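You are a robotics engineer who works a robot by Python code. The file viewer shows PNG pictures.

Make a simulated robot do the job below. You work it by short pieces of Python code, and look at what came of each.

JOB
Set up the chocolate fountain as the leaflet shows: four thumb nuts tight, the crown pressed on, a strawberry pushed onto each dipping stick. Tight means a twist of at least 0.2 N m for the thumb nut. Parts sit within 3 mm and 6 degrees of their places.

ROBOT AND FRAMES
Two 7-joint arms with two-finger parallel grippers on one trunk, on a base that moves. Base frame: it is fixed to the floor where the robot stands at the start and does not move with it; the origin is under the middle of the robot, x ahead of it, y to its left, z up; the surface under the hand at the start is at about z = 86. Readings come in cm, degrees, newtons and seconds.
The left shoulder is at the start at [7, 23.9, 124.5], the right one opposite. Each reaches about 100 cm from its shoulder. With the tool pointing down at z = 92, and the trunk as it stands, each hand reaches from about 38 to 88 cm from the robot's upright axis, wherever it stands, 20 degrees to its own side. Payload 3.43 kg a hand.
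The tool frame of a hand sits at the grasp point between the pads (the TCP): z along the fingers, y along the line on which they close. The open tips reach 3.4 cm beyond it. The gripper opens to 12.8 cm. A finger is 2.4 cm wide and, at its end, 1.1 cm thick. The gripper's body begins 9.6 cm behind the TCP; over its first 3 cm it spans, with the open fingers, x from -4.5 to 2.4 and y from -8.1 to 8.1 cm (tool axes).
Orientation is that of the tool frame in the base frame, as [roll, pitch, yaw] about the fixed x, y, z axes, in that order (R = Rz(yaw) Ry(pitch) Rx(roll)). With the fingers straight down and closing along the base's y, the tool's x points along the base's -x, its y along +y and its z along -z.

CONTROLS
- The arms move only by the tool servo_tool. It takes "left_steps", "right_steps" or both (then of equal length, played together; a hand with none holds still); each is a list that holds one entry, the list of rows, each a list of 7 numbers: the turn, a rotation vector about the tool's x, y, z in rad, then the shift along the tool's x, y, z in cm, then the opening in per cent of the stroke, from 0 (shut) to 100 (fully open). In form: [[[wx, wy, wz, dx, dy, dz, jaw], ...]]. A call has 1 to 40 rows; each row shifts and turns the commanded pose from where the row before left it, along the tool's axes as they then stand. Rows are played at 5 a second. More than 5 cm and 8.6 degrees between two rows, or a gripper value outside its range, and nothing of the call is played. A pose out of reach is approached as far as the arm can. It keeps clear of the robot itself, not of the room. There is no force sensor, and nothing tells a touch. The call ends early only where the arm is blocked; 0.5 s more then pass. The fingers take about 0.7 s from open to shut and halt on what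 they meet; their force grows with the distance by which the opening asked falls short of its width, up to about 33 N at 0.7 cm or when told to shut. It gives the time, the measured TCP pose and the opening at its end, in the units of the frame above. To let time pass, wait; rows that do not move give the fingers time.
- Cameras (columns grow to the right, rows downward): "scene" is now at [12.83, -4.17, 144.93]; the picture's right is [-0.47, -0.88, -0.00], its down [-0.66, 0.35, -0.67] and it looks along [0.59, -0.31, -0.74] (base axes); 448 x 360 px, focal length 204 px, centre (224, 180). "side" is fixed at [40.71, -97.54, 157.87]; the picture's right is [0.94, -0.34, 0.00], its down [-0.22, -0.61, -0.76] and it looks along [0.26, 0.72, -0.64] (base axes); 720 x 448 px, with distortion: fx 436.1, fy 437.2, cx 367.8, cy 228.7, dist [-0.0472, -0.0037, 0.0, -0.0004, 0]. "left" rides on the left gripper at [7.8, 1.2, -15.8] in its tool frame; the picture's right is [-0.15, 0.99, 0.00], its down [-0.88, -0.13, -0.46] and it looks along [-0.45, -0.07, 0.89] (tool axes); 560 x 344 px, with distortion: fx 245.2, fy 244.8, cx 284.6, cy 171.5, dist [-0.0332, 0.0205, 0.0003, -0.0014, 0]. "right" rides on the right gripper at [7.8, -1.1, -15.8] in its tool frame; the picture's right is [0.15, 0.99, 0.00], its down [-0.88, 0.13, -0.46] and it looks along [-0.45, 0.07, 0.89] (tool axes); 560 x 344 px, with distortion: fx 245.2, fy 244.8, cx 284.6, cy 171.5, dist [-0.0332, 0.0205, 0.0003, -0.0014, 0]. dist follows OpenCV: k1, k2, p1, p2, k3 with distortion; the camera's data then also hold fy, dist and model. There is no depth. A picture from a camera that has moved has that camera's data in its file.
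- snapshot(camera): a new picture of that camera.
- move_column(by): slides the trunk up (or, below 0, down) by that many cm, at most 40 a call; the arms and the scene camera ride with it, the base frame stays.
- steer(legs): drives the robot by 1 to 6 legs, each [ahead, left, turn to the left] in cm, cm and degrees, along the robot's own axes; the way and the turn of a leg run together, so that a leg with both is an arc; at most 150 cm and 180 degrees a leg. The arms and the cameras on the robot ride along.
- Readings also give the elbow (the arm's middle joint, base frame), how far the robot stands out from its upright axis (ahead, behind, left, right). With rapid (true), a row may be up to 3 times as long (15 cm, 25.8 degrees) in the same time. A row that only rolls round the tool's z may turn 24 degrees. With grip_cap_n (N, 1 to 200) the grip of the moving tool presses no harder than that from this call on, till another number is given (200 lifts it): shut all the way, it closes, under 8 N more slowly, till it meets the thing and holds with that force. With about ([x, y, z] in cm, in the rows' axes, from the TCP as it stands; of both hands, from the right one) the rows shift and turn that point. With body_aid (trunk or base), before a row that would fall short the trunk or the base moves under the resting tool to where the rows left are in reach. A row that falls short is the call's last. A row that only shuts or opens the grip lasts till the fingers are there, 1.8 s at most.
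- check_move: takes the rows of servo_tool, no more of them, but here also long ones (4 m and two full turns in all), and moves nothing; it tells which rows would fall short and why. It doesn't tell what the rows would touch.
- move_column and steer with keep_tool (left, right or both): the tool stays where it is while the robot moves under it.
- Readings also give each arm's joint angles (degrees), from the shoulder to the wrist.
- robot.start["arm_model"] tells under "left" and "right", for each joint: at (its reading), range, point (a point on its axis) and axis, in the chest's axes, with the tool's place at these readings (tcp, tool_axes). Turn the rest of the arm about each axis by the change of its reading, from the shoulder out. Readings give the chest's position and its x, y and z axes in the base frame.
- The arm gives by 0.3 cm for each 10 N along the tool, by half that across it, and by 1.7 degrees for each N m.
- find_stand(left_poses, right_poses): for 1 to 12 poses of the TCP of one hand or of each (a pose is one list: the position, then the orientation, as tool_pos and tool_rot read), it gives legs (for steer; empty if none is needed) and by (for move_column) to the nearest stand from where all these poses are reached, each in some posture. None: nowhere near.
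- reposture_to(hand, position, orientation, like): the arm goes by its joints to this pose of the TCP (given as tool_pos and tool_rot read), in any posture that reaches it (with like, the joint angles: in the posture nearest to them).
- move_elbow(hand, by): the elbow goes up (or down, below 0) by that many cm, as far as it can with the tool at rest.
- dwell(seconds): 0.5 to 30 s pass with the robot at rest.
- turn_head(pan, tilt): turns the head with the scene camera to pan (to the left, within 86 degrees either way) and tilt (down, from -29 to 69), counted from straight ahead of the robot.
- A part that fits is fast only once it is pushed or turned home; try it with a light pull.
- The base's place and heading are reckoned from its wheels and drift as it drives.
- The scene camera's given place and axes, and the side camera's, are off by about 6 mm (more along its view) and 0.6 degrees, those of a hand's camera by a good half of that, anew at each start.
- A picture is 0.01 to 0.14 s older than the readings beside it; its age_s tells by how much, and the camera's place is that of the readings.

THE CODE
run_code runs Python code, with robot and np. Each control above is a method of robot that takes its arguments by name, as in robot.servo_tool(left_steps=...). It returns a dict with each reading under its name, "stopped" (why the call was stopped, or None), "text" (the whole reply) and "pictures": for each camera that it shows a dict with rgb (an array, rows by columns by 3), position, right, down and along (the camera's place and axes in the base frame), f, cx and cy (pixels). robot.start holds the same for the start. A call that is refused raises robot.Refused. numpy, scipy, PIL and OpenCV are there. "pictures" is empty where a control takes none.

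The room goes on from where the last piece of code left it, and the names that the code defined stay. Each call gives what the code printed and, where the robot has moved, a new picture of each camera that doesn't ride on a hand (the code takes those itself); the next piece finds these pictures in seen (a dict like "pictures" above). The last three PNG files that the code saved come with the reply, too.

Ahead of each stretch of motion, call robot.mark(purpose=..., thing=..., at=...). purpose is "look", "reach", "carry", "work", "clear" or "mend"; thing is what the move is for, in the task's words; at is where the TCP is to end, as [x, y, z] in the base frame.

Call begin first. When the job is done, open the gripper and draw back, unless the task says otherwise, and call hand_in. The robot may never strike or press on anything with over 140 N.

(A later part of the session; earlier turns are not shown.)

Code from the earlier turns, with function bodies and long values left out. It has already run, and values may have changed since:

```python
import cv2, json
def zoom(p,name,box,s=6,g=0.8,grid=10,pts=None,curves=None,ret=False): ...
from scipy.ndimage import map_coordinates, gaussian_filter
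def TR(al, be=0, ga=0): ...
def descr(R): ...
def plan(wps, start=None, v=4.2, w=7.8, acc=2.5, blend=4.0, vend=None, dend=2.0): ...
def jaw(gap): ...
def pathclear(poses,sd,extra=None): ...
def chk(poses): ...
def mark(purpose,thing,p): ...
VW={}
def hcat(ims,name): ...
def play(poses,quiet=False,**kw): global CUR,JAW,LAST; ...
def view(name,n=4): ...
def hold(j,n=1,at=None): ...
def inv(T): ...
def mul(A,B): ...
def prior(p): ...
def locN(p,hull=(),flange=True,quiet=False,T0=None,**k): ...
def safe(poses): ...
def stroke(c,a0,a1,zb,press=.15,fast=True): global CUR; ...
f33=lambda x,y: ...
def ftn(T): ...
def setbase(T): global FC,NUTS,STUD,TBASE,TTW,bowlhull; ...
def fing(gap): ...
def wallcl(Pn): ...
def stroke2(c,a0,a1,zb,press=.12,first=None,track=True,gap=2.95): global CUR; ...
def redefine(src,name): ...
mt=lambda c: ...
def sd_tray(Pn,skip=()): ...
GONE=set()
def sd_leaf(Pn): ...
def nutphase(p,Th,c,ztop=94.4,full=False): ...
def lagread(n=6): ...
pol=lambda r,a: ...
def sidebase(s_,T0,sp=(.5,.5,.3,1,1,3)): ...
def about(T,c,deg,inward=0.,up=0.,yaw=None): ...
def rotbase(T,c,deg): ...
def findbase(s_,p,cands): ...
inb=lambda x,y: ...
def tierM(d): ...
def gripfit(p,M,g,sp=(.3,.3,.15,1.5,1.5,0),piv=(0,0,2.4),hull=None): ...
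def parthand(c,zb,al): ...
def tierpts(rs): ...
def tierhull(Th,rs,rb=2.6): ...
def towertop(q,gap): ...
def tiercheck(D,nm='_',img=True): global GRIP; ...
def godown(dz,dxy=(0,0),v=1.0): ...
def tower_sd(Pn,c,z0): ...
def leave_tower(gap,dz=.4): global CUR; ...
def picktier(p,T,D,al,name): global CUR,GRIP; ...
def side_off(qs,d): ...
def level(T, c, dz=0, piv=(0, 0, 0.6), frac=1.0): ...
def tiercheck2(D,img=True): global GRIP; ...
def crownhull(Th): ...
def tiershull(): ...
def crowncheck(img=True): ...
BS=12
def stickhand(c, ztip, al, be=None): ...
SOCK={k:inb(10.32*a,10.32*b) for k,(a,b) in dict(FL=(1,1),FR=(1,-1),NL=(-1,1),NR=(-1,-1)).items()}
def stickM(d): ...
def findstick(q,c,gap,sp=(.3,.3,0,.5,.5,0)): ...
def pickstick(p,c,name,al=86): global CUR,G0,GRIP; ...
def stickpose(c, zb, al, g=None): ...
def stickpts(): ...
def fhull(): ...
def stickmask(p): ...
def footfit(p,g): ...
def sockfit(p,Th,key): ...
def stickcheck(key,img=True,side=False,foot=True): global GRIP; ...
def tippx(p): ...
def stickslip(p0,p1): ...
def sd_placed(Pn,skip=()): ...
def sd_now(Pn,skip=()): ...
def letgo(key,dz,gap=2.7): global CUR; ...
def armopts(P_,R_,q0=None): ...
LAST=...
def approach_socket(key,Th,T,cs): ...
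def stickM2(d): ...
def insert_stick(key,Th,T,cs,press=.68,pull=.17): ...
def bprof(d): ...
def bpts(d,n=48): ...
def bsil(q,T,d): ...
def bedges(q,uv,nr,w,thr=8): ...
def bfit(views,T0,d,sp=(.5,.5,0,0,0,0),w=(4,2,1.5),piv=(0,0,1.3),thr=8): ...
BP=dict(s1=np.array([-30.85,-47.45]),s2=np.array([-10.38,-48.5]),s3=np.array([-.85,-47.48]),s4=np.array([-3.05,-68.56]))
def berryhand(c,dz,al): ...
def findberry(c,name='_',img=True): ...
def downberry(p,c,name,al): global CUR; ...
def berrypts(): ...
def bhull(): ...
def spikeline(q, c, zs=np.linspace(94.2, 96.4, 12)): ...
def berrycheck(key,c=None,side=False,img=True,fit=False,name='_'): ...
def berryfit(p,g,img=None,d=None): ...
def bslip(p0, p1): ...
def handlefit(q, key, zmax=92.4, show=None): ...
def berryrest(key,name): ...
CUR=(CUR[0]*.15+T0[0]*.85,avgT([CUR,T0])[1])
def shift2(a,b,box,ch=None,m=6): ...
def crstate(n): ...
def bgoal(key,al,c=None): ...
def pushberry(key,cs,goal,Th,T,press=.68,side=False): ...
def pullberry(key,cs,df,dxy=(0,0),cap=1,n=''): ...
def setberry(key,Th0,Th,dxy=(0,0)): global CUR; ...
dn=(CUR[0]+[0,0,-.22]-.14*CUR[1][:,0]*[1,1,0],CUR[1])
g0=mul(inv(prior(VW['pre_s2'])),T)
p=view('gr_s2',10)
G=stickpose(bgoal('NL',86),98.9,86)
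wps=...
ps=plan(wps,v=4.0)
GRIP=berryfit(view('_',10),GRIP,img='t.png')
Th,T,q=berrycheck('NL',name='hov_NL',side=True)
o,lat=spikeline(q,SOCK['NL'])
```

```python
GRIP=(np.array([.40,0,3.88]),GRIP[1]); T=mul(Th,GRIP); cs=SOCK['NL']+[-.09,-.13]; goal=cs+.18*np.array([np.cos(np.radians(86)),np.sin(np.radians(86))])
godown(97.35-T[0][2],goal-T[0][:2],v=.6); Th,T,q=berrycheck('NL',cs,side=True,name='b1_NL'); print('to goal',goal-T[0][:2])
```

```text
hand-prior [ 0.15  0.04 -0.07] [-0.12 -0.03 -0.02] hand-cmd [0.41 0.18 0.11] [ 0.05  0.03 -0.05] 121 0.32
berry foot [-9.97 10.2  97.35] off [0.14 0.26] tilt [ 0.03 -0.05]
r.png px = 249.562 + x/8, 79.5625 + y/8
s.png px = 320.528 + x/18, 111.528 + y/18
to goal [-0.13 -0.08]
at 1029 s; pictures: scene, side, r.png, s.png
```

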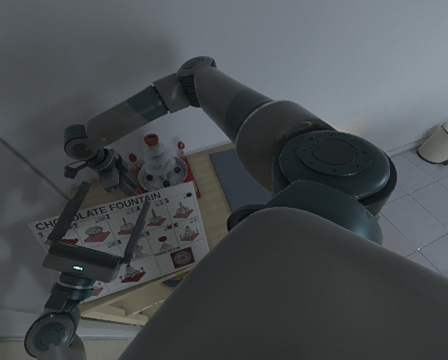

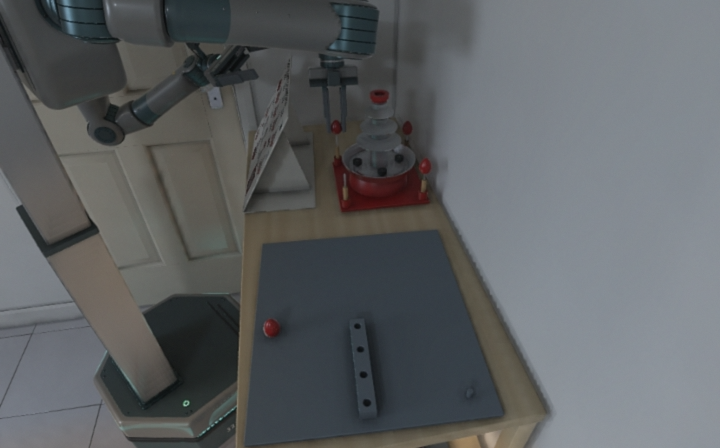

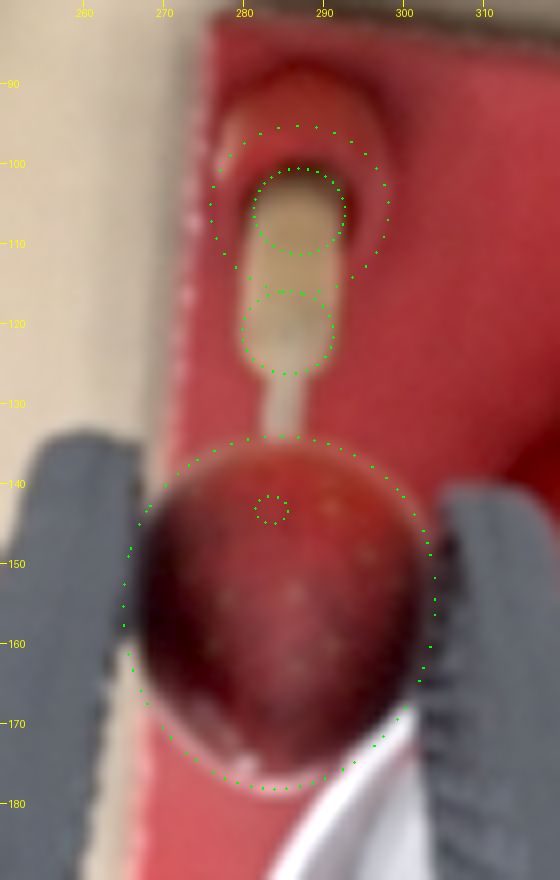

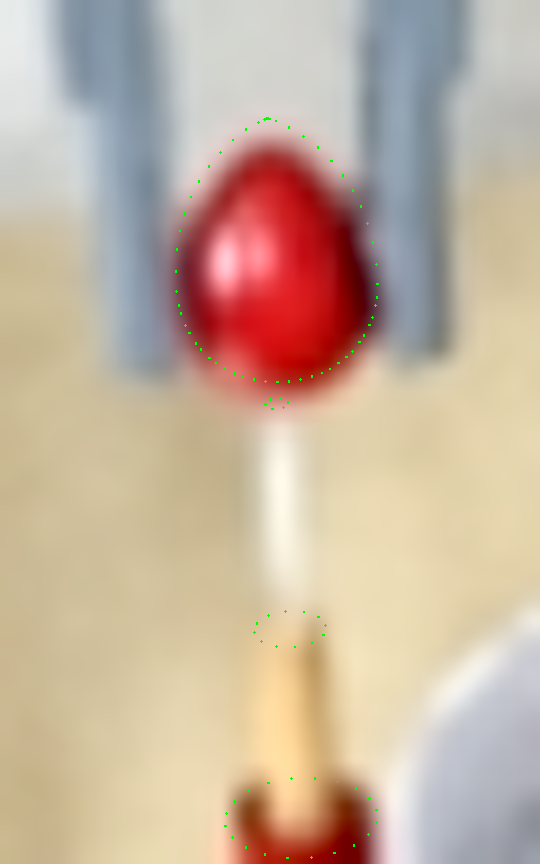

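```python
out=pushberry('NL',cs,goal,Th,T,side=True)
```

```text
hand-prior [ 0.15 -0.05 -0.02] [-0.08 -0.02  0.02] hand-cmd [ 0.33 -0.01  0.1 ] [ 0.09  0.1  -0.03] 115 0.32
berry foot [-10.18   9.94  96.29] off [-0.07 -0.01] tilt [ 0.1  -0.09]
r.png px = 249.562 + x/8, 79.5625 + y/8
   entry N -0.3 [(1.02, -0.04, 0.92), (4.0, 3.38, 0.59)]
CAUGHT?
at 1030 s; pictures: scene, side, r.png
```

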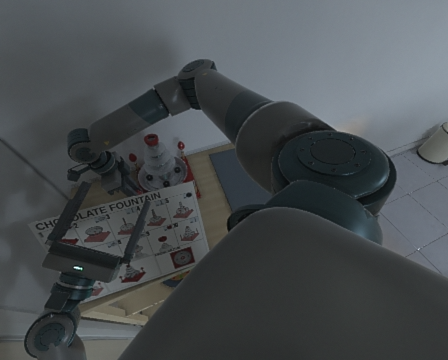

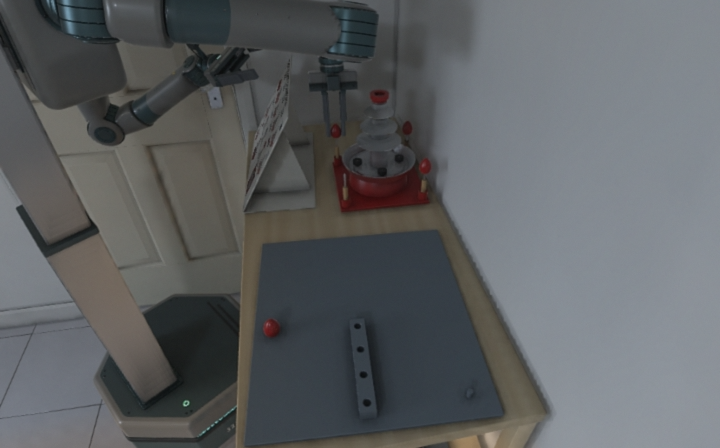

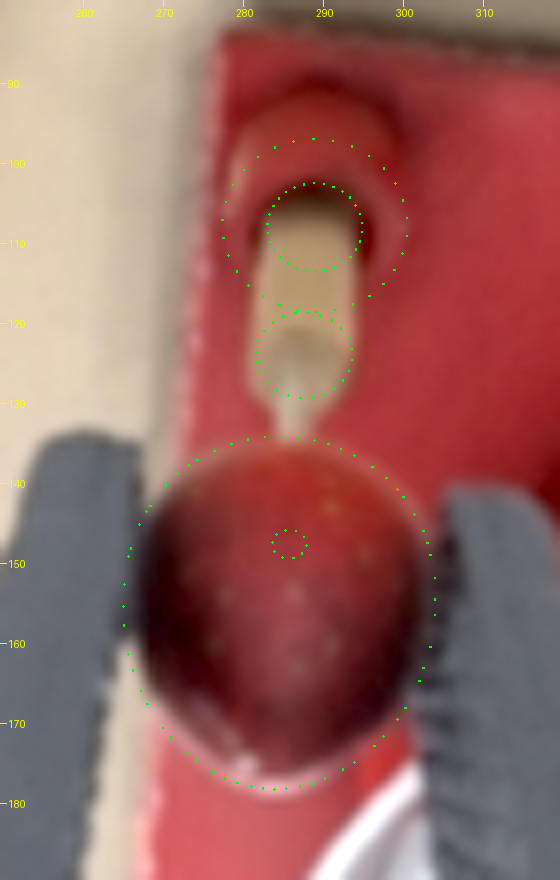

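```python
def bslip(p0,p1):
    x0,y0,x1,y1=274,140,296,166; f=lambda p:(lambda a:(gaussian_filter(a,.8)-gaussian_filter(a,2.0)).astype(np.float32))(np.log(p['rgb'][...,1]+10))
    a,b=f(p0),f(p1); r=cv2.matchTemplate(b[y0-6:y1+6,x0-3:x1+3],a[y0:y1,x0:x1],cv2.TM_CCOEFF_NORMED); j,i=np.unravel_index(r.argmax(),r.shape)
    sub=lambda v,k:0 if k in (0,len(v)-1) else .5*(v[k-1]-v[k+1])/(v[k-1]-2*v[k]+v[k+1])
    o=(round(float(i-3+sub(r[j],i)),2),round(float(j-6+sub(r[:,i],j)),2),round(float(r.max()),2)); return [o,o]
print(bslip(VW['b1_NL'],VW['b2_NL']))
Th=locN(VW['b2_NL'],hull=bhull(),quiet=True); T=mul(Th,GRIP); base=(Th[0]-CUR[0])[2]; goal=SOCK['NL']+[-.04,.12]; e=np.r_[goal-T[0][:2],0]*.85; d1=95.5-T[0][2]; press=.7
play([(CUR[0]+e*t+[0,0,z],CUR[1],0) for t,z in ((.6,d1*.25),(1,d1*.65),(1,d1),(1,d1-press*.45),(1,d1-press*.8),(1,d1-press))],quiet=True,grip_cap_n=26)
Th,T,q=berrycheck('NL',cs,name='b3_NL',side=True); df=(Th[0]-CUR[0])[2]-base; print('   press N',round(df*33,1),bslip(VW['b1_NL'],VW['b3_NL']),LAST['right_finger_gap'],'to goal',goal-T[0][:2])
```

```text
[(-0.01, 0.01, 0.98), (-0.01, 0.01, 0.98)]
hand-prior [ 0.07 -0.01  0.  ] [-0.1  -0.04  0.04] hand-cmd [0.29 0.06 0.71] [-0.03  0.04 -0.  ] 115 0.38
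berry foot [-10.12  10.22  95.42] off [-0.01  0.28] tilt [0.04 0.03]
r.png px = 249.562 + x/8, 79.5625 + y/8
s.png px = 320.528 + x/18, 111.528 + y/18
   press N 20.3 [(-0.01, 0.02, 0.97), (-0.01, 0.02, 0.97)] 3.0 to goal [ 0.06 -0.03]
at 1031 s; pictures: scene, side, r.png, s.png
```

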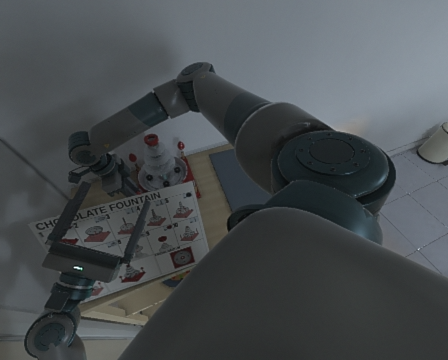

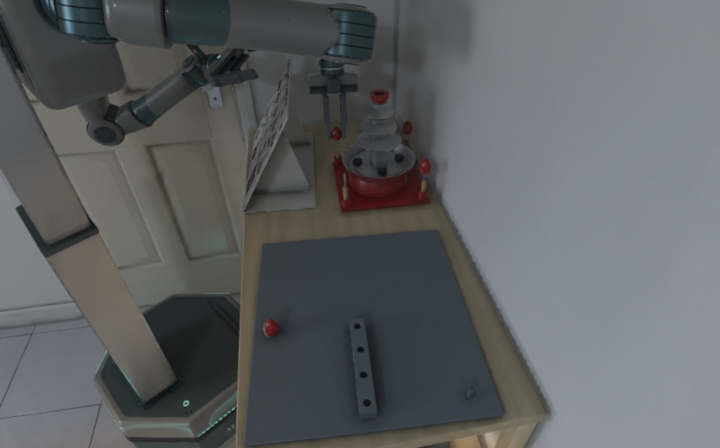

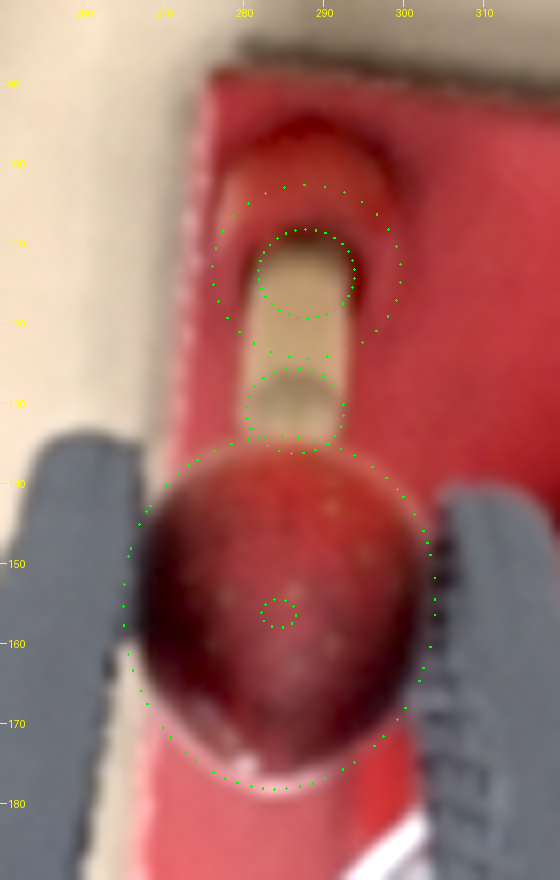

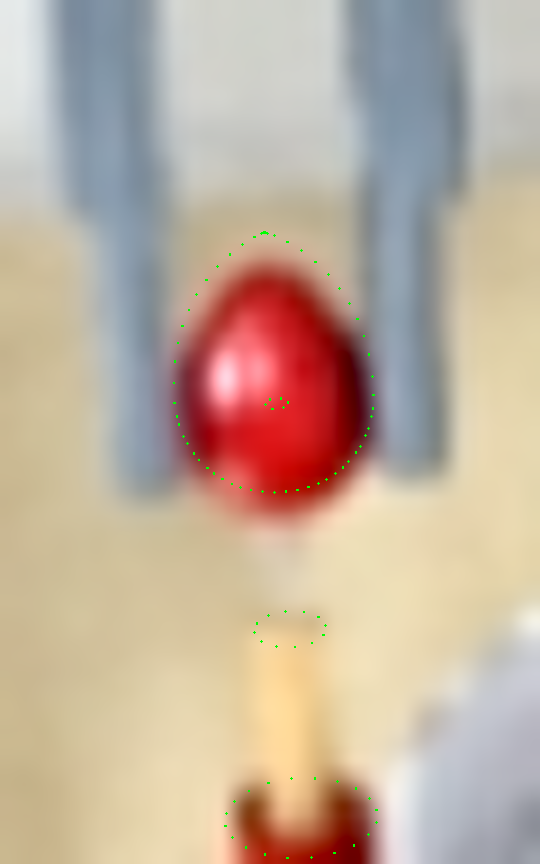

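```python
Th0,Th,T=pullberry('NL',cs,df,(.05,-.02))
```

```text
hand-prior [-0.01  0.05 -0.12] [-0.1   0.05  0.09] hand-cmd [0.24 0.08 0.14] [0.1  0.13 0.02] 118 0.44
berry foot [-10.13  10.22  95.48] off [-0.01  0.28] tilt [ 0.13 -0.1 ]
hand-prior [ 0.09 -0.04 -0.07] [-0.1  -0.01  0.06] hand-cmd [ 0.23 -0.02 -0.  ] [0.02 0.11 0.05] 119 0.4
berry foot [-10.13  10.12  95.94] off [-0.02  0.18] tilt [ 0.11 -0.02]
   hand rose [-0.01 -0.1   0.46] berry px [(-0.05, 0.09, 0.97), (-0.05, 0.09, 0.97)] handle top px [-0.24 -0.03] socket px [ 0.28 -2.28] gap 3.07
at 1034 s; pictures: scene, side, r.png, s.png
```

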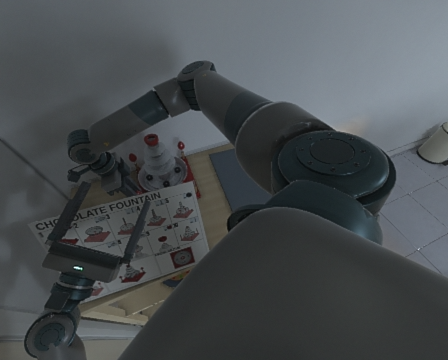

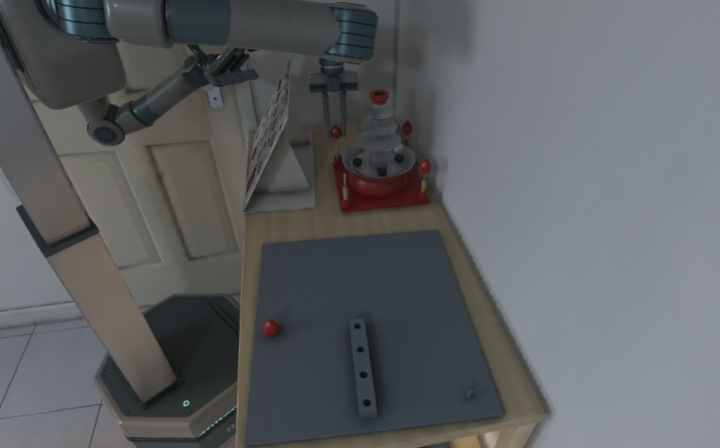

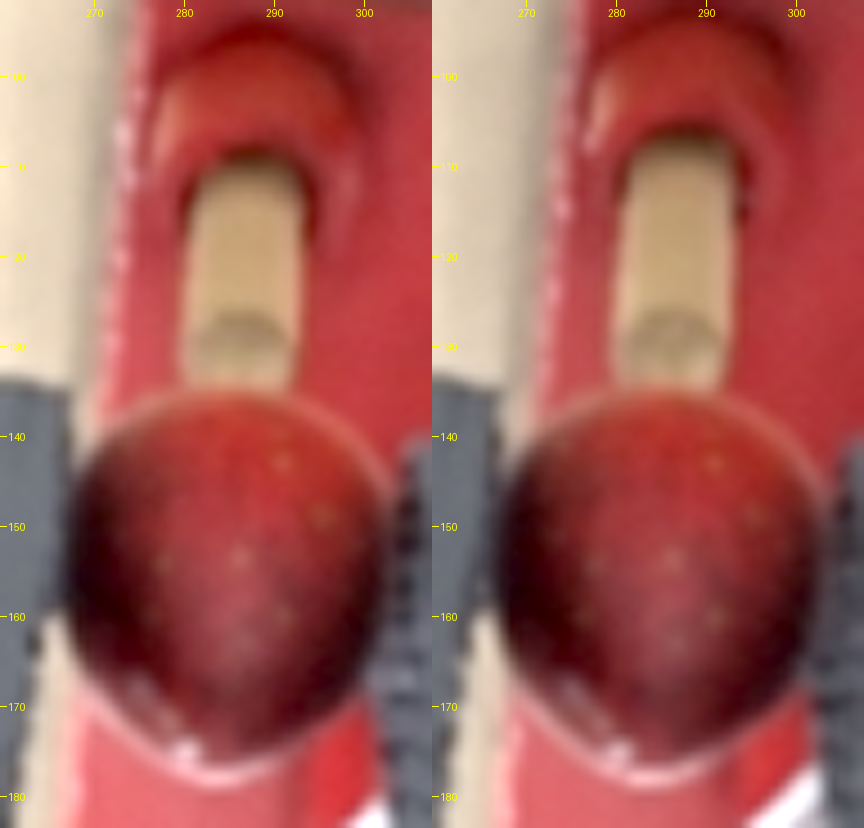

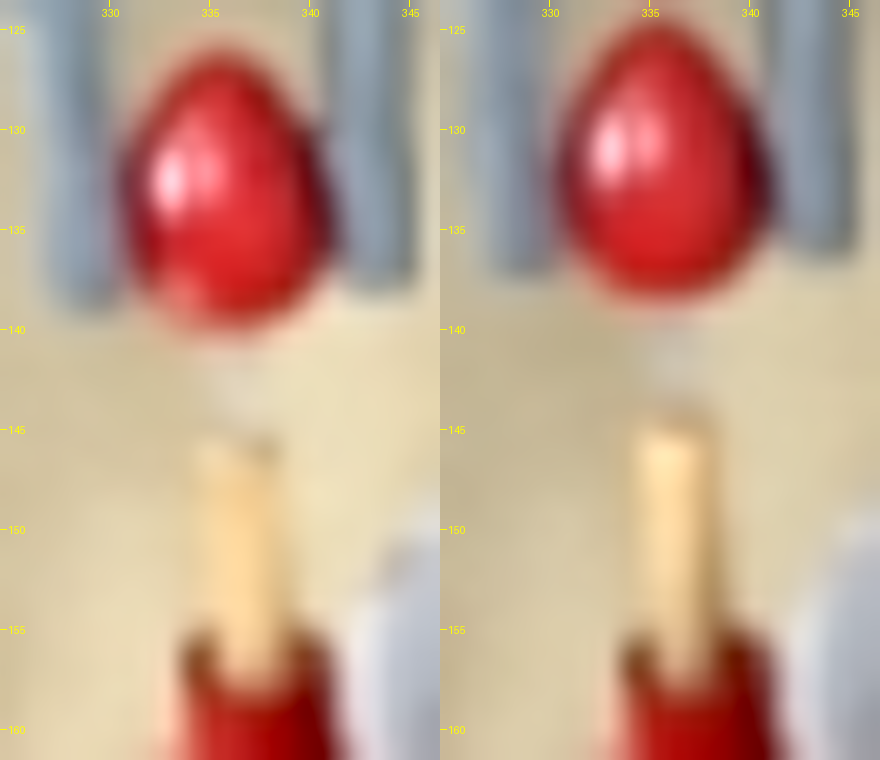

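```python
setberry('NL',(Th0[0]-[0,0,.08],Th0[1]),Th,(.07,.07))
G=berryhand(BP['s1'],4.6,86)
wps=[(np.r_[CUR[0][:2],106.],CUR[1],jaw(4.9),1.5),(np.array([-11.3,4,106.6]),TR(86,BS),jaw(4.9),3),(np.array([-11.8,-19,106.]),TR(86,BS),jaw(5),6),(G[0]+[3,4,5],G[1],jaw(5),4),(*G,jaw(5))]
ps=plan(wps,v=4.2); print(len(ps),pathclear(ps,sd_now)); chk(ps); armopts(*berryhand(BP['s1'],0,86))
```

```text
hand-prior [ 0.18 -0.07 -0.  ] [-0.09 -0.01  0.04] hand-cmd [0.29 0.03 0.08] [-0.23 -0.03 -0.08] 105 0.41
berry rests [-9.98 10.22 95.55] off [0.05 0.14] {'n': 32, 'inl': 24, 'med': 0.17, 'mean': 0.13}
handle top off [ 0.05 -0.01] tip off [ 0.08 -0.03] 34 24 0.16
r.png px = 244.562 + x/8, 94.5625 + y/8
20 [ 0.7  0.7  2.8  3.6  2.9  3.   3.7  5.   5.1  6.5  8.3  7.5  8.6 11.2 12.2  8.9  6.2  3.5  1.6  1.2]
20 rows: every row is in reach
[ -27.  103.  -61.  124. -162.   33.   29.] [-24. -50. 146.] forearm axis to tower 47.3 to leaflet 34.0
[ -10.  101.  -75.  124. -157.   34.   21.] [-26. -52. 145.] forearm axis to tower 47.3 to leaflet 34.0
[  11.  101.  -92.  124. -152.   36.   14.] [-28. -53. 145.] forearm axis to tower 47.3 to leaflet 34.0
[  31.  101. -109.  124. -148.   39.    7.] [-31. -55. 145.] forearm axis to tower 47.3 to leaflet 34.0
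[  47.  103. -122.  124. -145.   41.    1.] [-33. -56. 144.] forearm axis to tower 47.3 to leaflet 34.0
[  60.  105. -131.  124. -142.   44.   -5.] [-35. -57. 143.] forearm axis to tower 47.3 to leaflet 34.0
[  70.  108. -137.  124. -140.   47.  -10.] [-38. -58. 142.] forearm axis to tower 47.3 to leaflet 34.0
[  77.  111. -141.  124. -139.   50.  -15.] [-40. -59. 141.] forearm axis to tower 47.3 to leaflet 34.0
[  84.  114. -144.  124. -137.   54.  -20.] [-42. -60. 140.] forearm axis to tower 47.3 to leaflet 34.0
[  89.  117. -145.  124. -136.   57.  -24.] [-45. -60. 138.] forearm axis to tower 47.3 to leaflet 34.0
[  93.  121. -146.  124. -136.   60.  -28.] [-47. -60. 137.] forearm axis to tower 47.3 to leaflet 34.0
[  97.  124. -146.  124. -135.   64.  -32.] [-49. -60. 135.] forearm axis to tower 47.3 to leaflet 34.0
[ 101.  127. -146.  124. -135.   67.  -35.] [-51. -60. 133.] forearm axis to tower 47.3 to leaflet 34.0
[ 105.  130. -146.  124. -135.   70.  -39.] [-53. -60. 131.] forearm axis to tower 47.3 to leaflet 34.0
[ 108.  134. -145.  124. -136.   74.  -43.] [-55. -59. 129.] forearm axis to tower 47.3 to leaflet 34.0
[ 111.  137. -144.  124. -136.   77.  -46.] [-57. -59. 127.] forearm axis to tower 47.3 to leaflet 34.0
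[ 114.  140. -143.  124. -137.   80.  -50.] [-58. -58. 125.] forearm axis to tower 47.3 to leaflet 34.0
[ 117.  143. -142.  124. -138.   83.  -53.] [-59. -57. 123.] forearm axis to tower 47.3 to leaflet 34.0
[ 120.  146. -141.  124. -139.   87.  -57.] [-61. -55. 121.] forearm axis to tower 47.3 to leaflet 34.0
at 1036 s; pictures: scene, side, r.png
```

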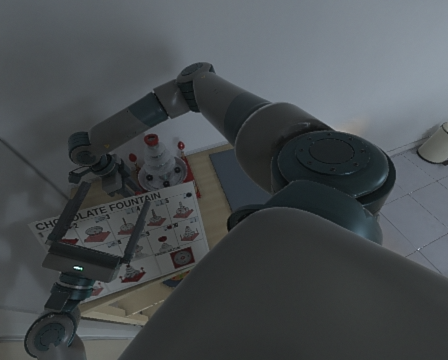

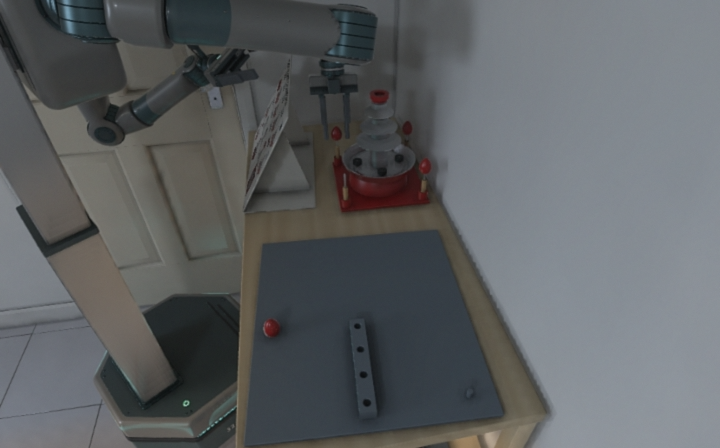

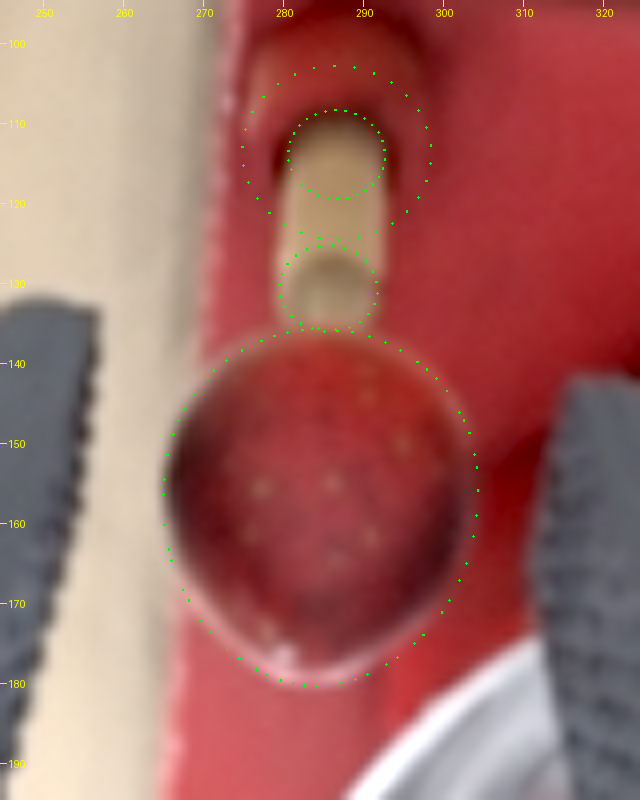

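```python
mark('reach','strawberry',berryhand(BP['s1'],0,86)[0]); play(ps,grip_cap_n=14)
T=findberry(BP['s1'],'q4')
```

```text
t=1040.6 stop=None read tips [-30.9  -47.6   91.41] ori [86.1 11.9 -0.1] gap 4.9 q [71.3, 116.4, -130.2, 129.6, -134.1, 54.2, -19.9] elbow [-43. -60. 144.] chest z 140.56
   read-cmd [-0.04  0.04 -0.16] rot [ 0.09 -0.1   0.12] | cam-cmd [-0.13 -0.03 -0.03] rot [-0.01  0.05 -0.  ]
berry [-30.95 -47.22  86.5 ] {'n': 41, 'inl': 29, 'med': 0.21, 'mean': 0.14} free z [-30.96 -47.38  86.21] {'n': 42, 'inl': 29, 'med': 0.22, 'mean': 0.01}
r.png px = 239.556 + x/9, 91.5556 + y/9
at 1041 s; pictures: scene, side, r.png
```

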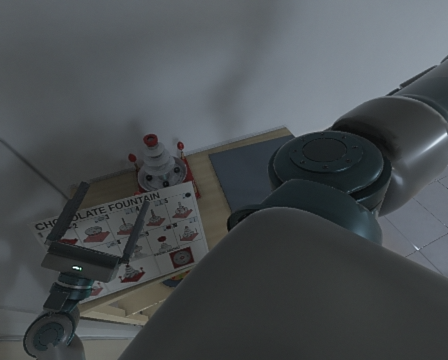

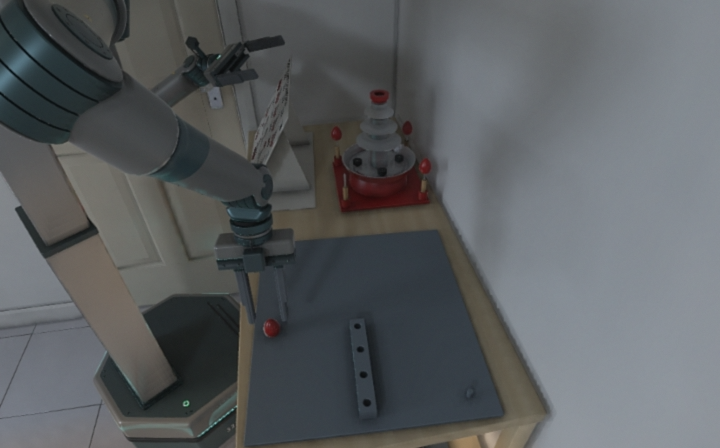

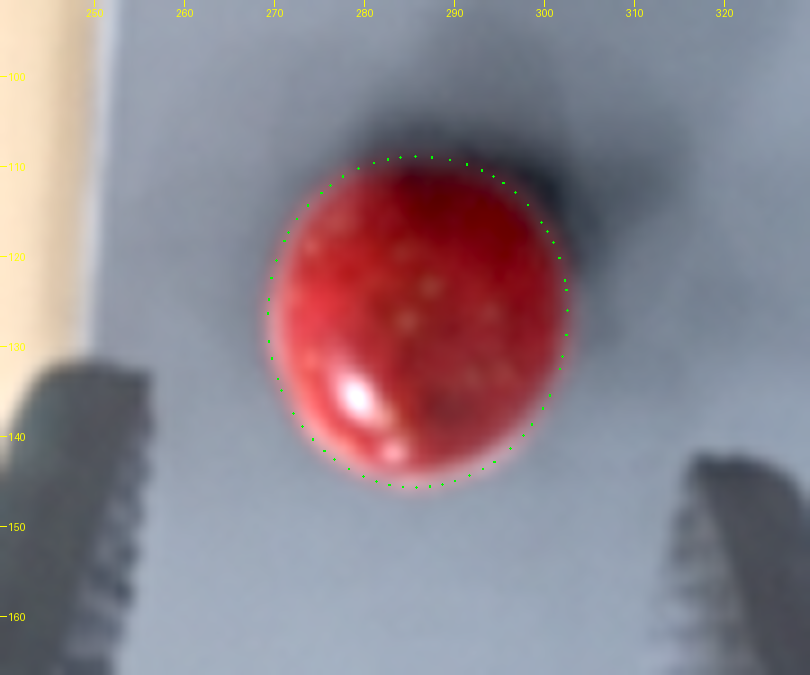

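```python
g0=downberry(VW['q4'],T[0][:2]+[0,-.05],'s1',86); g1=berryfit(VW['pre_s1'],g0)
```

```text
[11.5 11.4 11.2 11.  11. ]
t=1042.1 stop=None read tips [-30.86 -47.4   87.01] ori [86.1 11.9 -0.1] gap 4.7 q [70.1, 108.2, -137.3, 125.0, -140.9, 48.0, -9.4] elbow [-38. -58. 142.] chest z 140.53
   read-cmd [0.09 0.06 0.04] rot [ 0.09 -0.1   0.12] | cam-cmd [0.04 0.1  0.12] rot [-0.1   0.04  0.06]
berry [-30.94 -47.07  86.5 ] {'n': 35, 'inl': 16, 'med': 0.55, 'mean': 0.21} free z [-30.89 -47.5   85.98] {'n': 36, 'inl': 27, 'med': 0.18, 'mean': 0.03}
r.png px = 237.556 + x/9, 119.556 + y/9
widest ring in tool [ 0.13 -0.07  2.54] foot [ 0.42 -0.07  3.88]
berry in tool [ 0.4  -0.03  3.88] grow px -0.47 23 0.25
at 1042 s; pictures: scene, side, r.png
```

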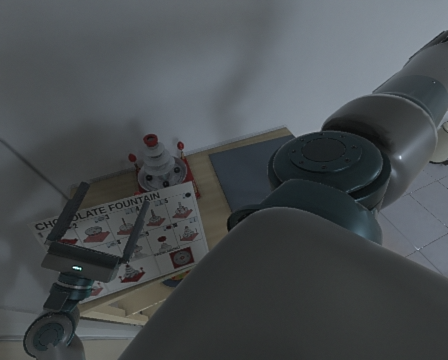

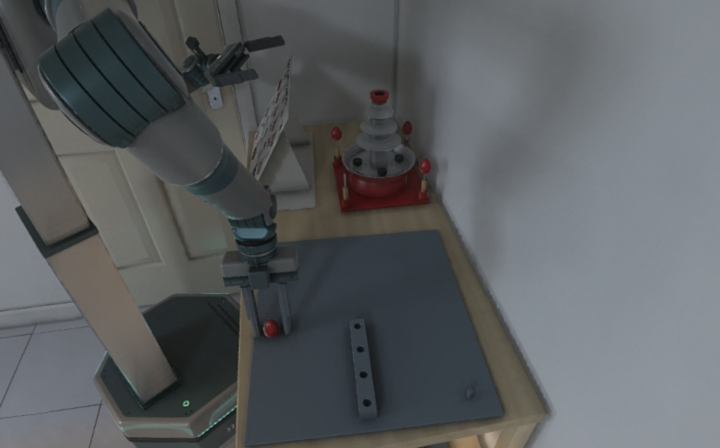

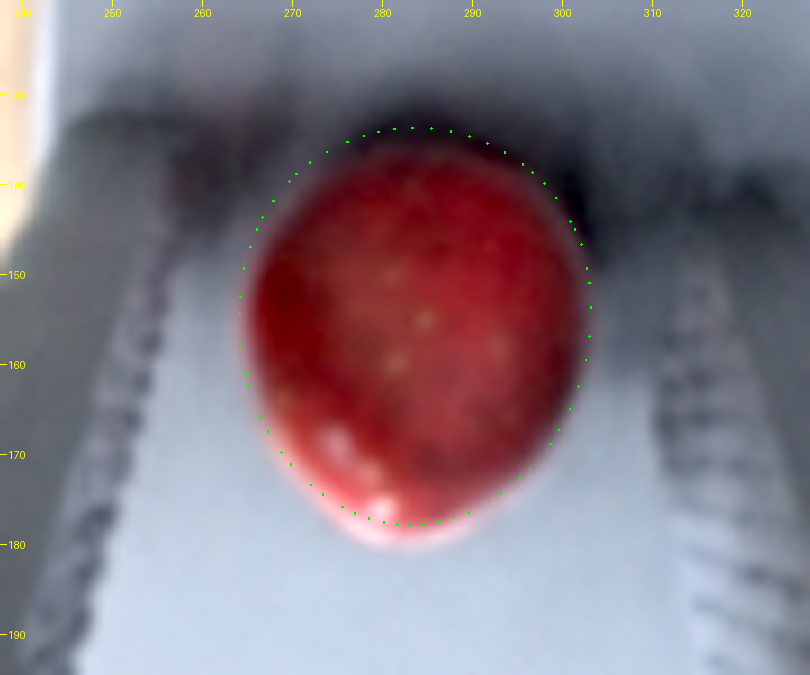

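```python
play(hold(0,1),grip_cap_n=14); GONE.add('s1'); p=view('gr_s1',10); sl=bslip(VW['pre_s1'],p); print(sl); GRIP=(np.array([.29,0,3.88]),g0[1]); G0=g0
hcat([zoom(VW[n],'',(260,126,308,184),12,g=.65,ret=True) for n in ('pre_s1','gr_s1')],'t.png')
assert 2.9<p['gap']<3.25
G=stickpose(bgoal('NR',86),98.9,86); print(G[0],descr(G[1]))
wps=[(CUR[0]+[0,0,4.5],CUR[1],0,2.5),(np.array([-15.,-29,104.]),G[1],0,7),(G[0]+[-.3,-4,1.8],G[1],0,3),(*G,0)]
ps=plan(wps,v=4.0); cl=pathclear(ps,sd_now,berrypts()); print(len(ps),cl); assert cl.min()>1.5
mark('carry','strawberry',G[0]); play(safe(ps))
print(berryfit(view('_',10),GRIP)[0])
Th,T,q=berrycheck('NR',name='hov_NR',side=True); o,lat=spikeline(q,SOCK['NR']); print(o,lat); handlefit(q,'NR')
```

```text
t=1043.6 stop=None read tips [-30.89 -47.35  87.01] ori [86.1 11.8 -0.1] gap 3.01 q [70.0, 108.2, -137.3, 125.0, -140.9, 47.9, -9.4] elbow [-38. -58. 142.] chest z 140.52
   read-cmd [0.07 0.11 0.04] rot [ 0.19 -0.11  0.12] | cam-cmd [0.01 0.15 0.12] rot [0.   0.05 0.05]
[(0.37, 0.89, 0.76), (0.37, 0.89, 0.76)]
[-10.71  -9.83 102.76] [85.99 12.   -0.04]
15 [13.4 13.4 12.4 11.5 11.6 13.  12.2 10.2  8.7  8.2  7.3  5.   4.   2.4  2. ]
t=1047.1 stop=None read tips [-10.58 -10.43  99.47] ori [86.1 11.9  0. ] gap 3.0 q [77.5, 65.4, -98.8, 117.4, -103.7, 86.6, 3.3] elbow [-14. -37. 136.] chest z 140.74
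   read-cmd [0.18 0.1  0.04] rot [0.1  0.03 0.1 ] | cam-cmd [ 0.09 -0.03  0.03] rot [0.09 0.17 0.  ]
berry in tool [ 0.26 -0.01  3.88] grow px -0.75 42 0.21
[ 0.26 -0.01  3.88]
hand-prior [ 0.09 -0.03 -0.01] [-0.04 -0.    0.05] hand-cmd [0.22 0.01 0.03] [0.06 0.1  0.1 ] 60 0.1
berry foot [-10.53 -10.35  98.93] off [0.23 0.21] tilt [ 0.1  -0.06]
r.png px = 249.562 + x/8, 79.5625 + y/8
s.png px = 328.528 + x/18, 151.528 + y/18
[ 0.   -0.01 -0.01 -0.01  0.    0.01  0.01  0.01  0.02  0.01  0.02  0.01] [ 1.    0.08 -0.  ]
handle top off [-0.06 -0.09] tip off [-0.1  -0.18] 23 20 0.13
at 1047 s; pictures: scene, side, t.png, r.png, s.png
```

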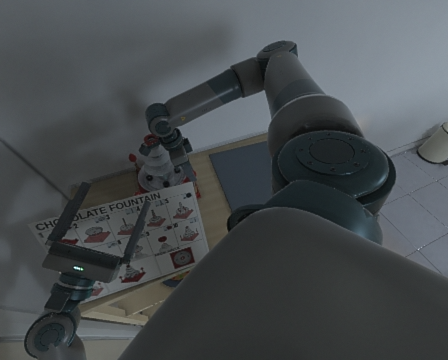

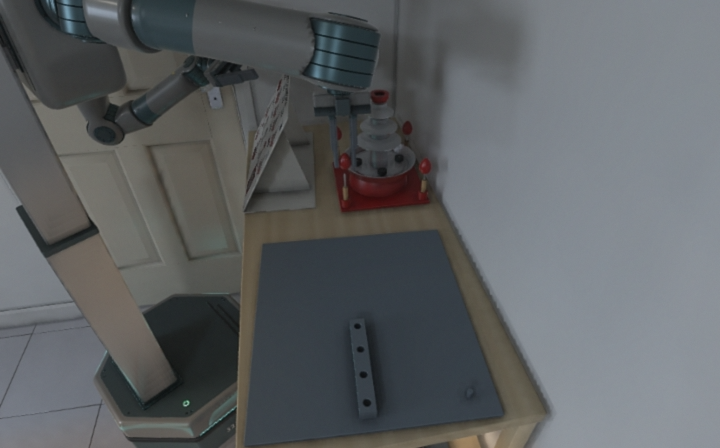

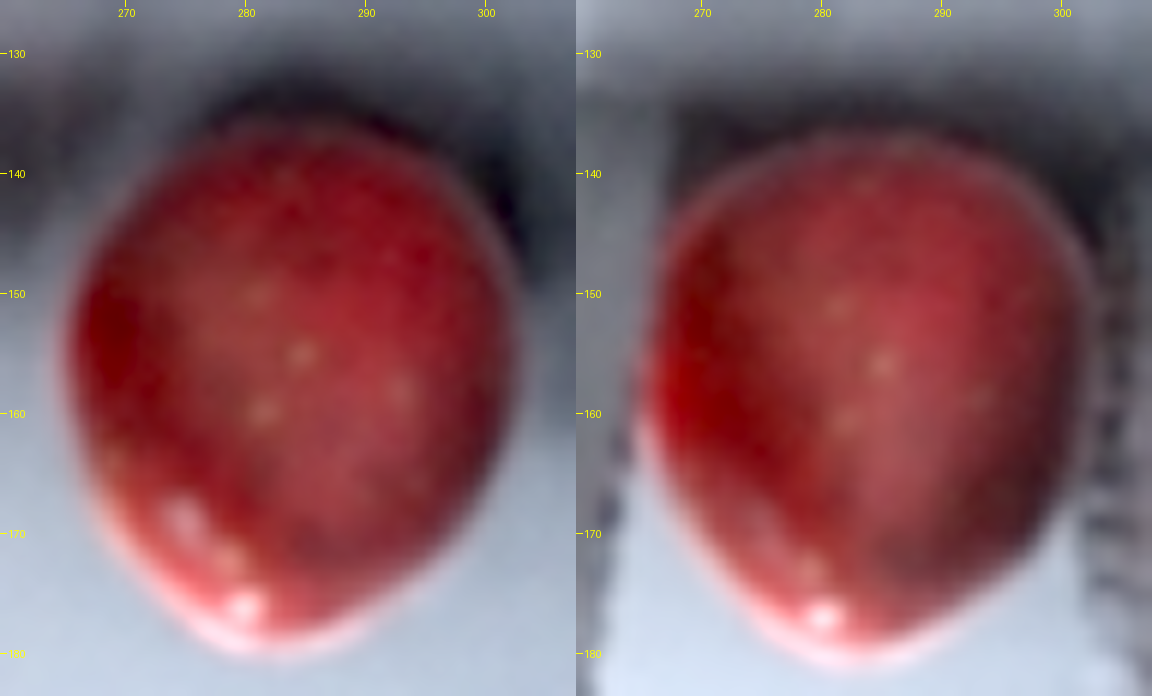

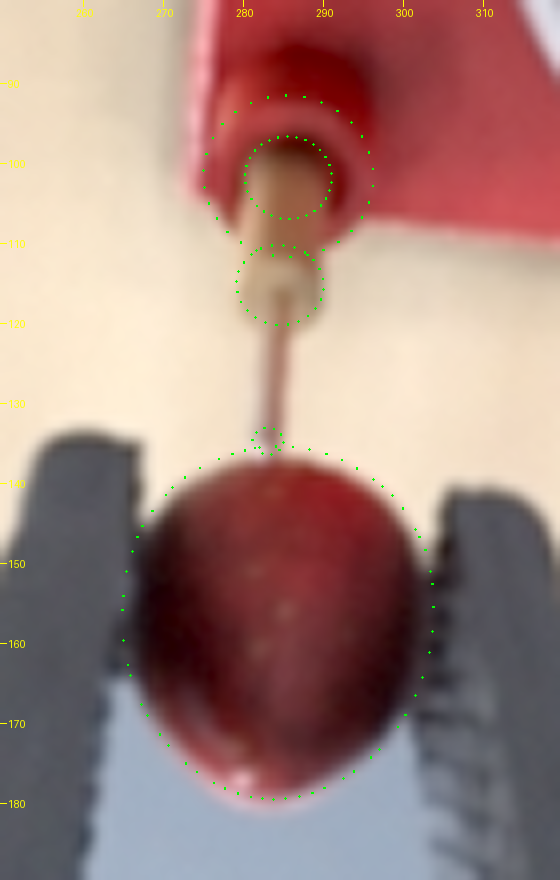

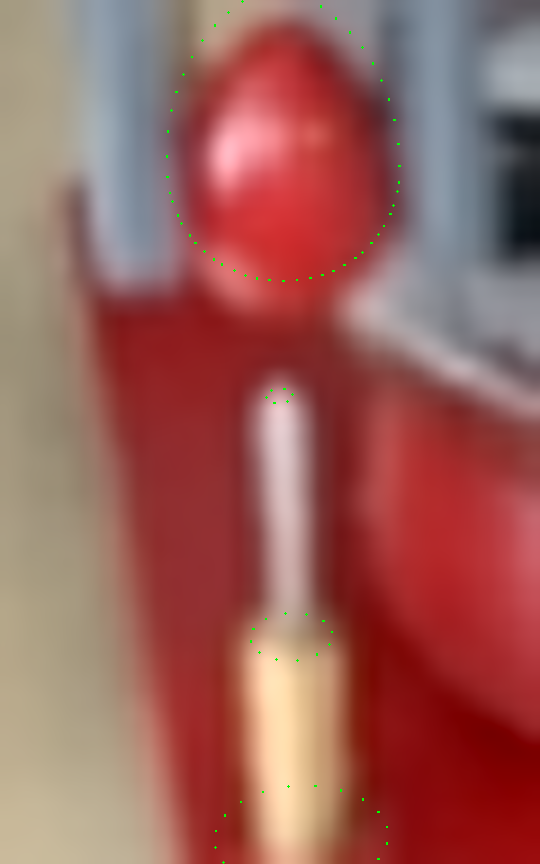

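```python
GRIP=(np.array([.25,0,3.88]),GRIP[1]); T=mul(Th,GRIP); cs=SOCK['NR']+[.0,-.1]; goal=cs+.18*np.array([np.cos(np.radians(86)),np.sin(np.radians(86))])
godown(97.45-T[0][2],goal-T[0][:2],v=.6); Th,T,q=berrycheck('NR',cs,side=True,name='b1_NR'); print('to goal',goal-T[0][:2])
```

```text
hand-prior [0.09 0.04 0.02] [-0.01  0.02  0.03] hand-cmd [0.27 0.09 0.01] [0.09 0.15 0.09] 62 0.12
berry foot [-10.7  -10.39  97.43] off [0.06 0.26] tilt [ 0.15 -0.09]
r.png px = 249.562 + x/8, 79.5625 + y/8
s.png px = 328.528 + x/18, 151.528 + y/18
to goal [-0.05 -0.08]
at 1048 s; pictures: scene, side, r.png, s.png
```

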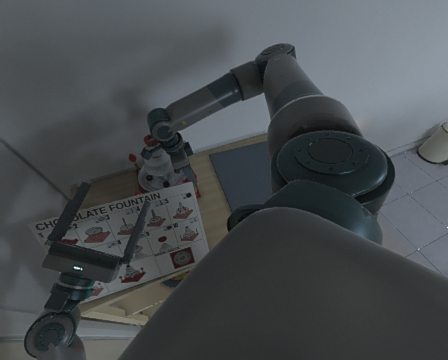

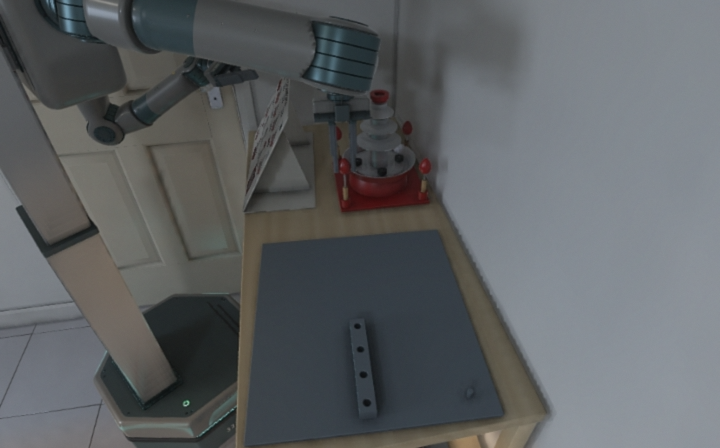

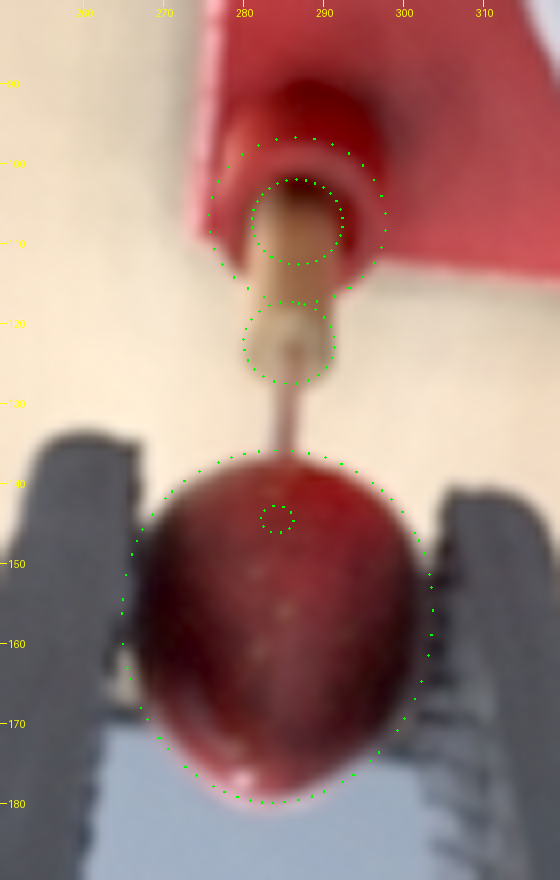

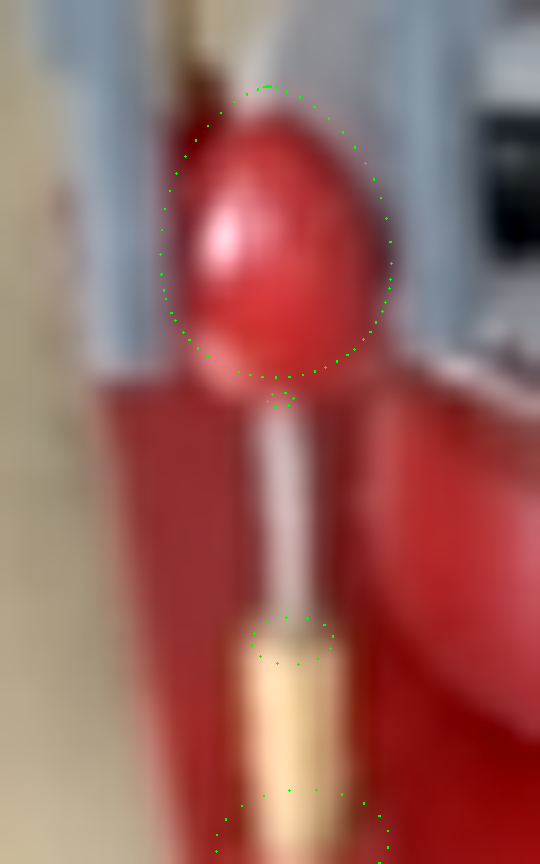

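```python
goal=(goal+T[0][:2])/2; out=pushberry('NR',cs,goal,Th,T,press=.72,side=True)
```

```text
hand-prior [0.12 0.09 0.01] [-0.01  0.01  0.06] hand-cmd [0.18 0.12 0.08] [0.15 0.1  0.12] 59 0.12
berry foot [-10.81 -10.4   96.37] off [-0.05  0.26] tilt [ 0.11 -0.15]
r.png px = 249.562 + x/8, 79.5625 + y/8
   entry N 2.3 [(-0.01, 0.04, 0.99), (-0.01, 0.04, 0.99)]
hand-prior [-0.02 -0.03 -0.06] [-0.01  0.04  0.05] hand-cmd [0.17 0.1  0.68] [0.03 0.03 0.13] 60 0.13
berry foot [-10.77 -10.45  95.38] off [-0.01  0.21] tilt [ 0.03 -0.03]
r.png px = 249.562 + x/8, 79.5625 + y/8
s.png px = 328.528 + x/18, 151.528 + y/18
   press N 21.0 [(0.02, 0.03, 0.99), (0.02, 0.03, 0.99)] 2.98
at 1051 s; pictures: scene, side, r.png, s.png
```

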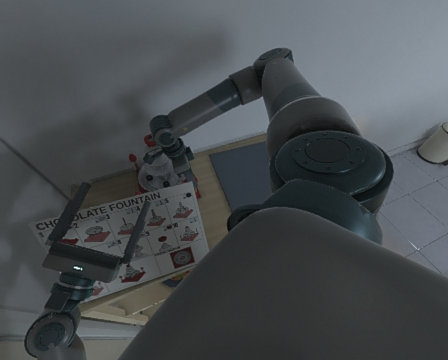

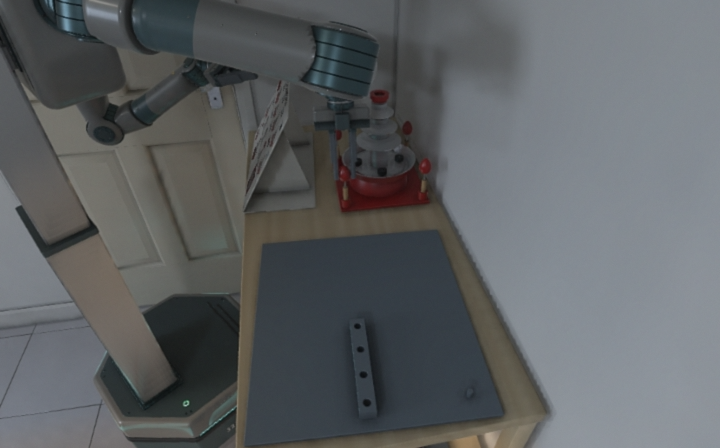

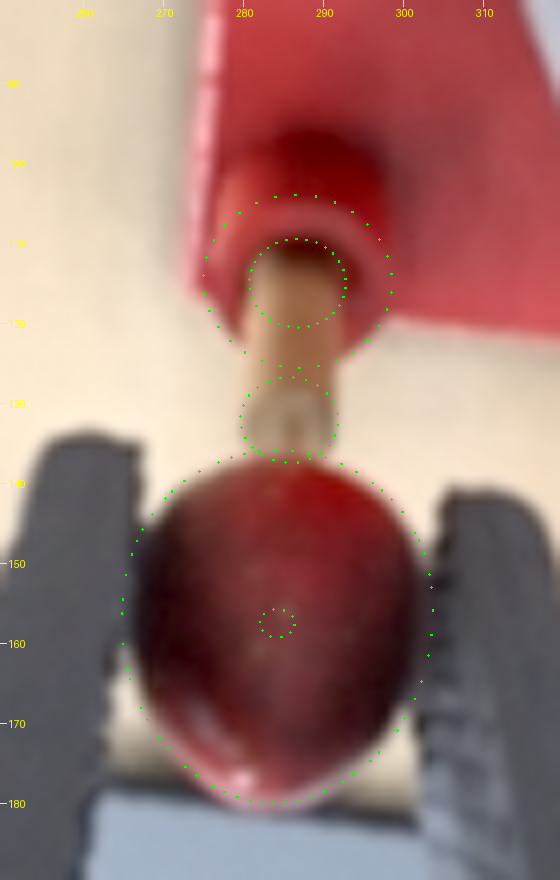

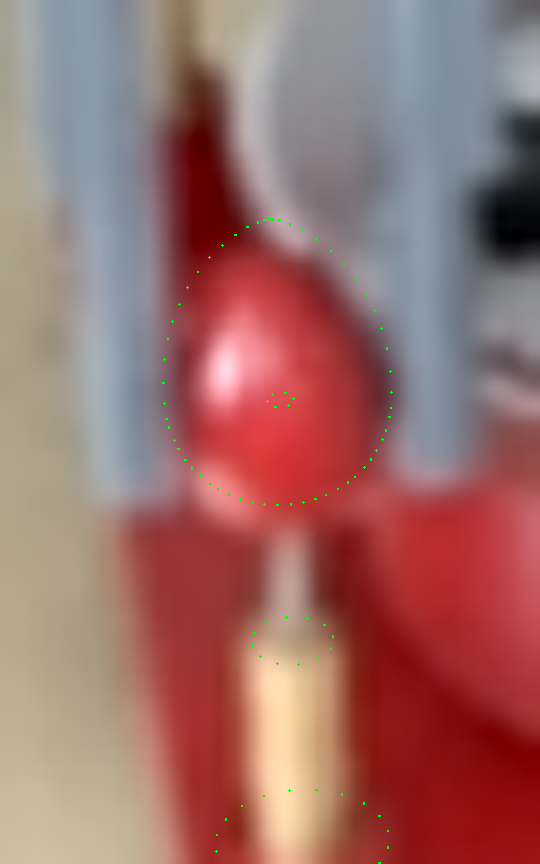

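```python
Th,T,df,base=out; zseat=Th[0][2]; Th0,Th,T=pullberry('NR',cs,df,(0,.02))
```

```text
hand-prior [ 0.03  0.05 -0.1 ] [-0.   -0.02  0.03] hand-cmd [0.23 0.09 0.13] [0.09 0.36 0.06] 60 0.17
berry foot [-10.73 -10.43  95.5 ] off [0.03 0.22] tilt [ 0.36 -0.09]
hand-prior [ 0.05  0.01 -0.11] [-0.04  0.04  0.04] hand-cmd [0.16 0.06 0.02] [-0.01  0.07  0.04] 60 0.14
berry foot [-10.78 -10.46  95.99] off [-0.02  0.19] tilt [0.07 0.01]
   hand rose [-0.08 -0.03  0.5 ] berry px [(-0.0, 0.11, 0.99), (-0.0, 0.11, 0.99)] handle top px [ 0.06 -2.07] socket px [ 0.49 -2.41] gap 3.04
at 1054 s; pictures: scene, side, r.png, s.png
```

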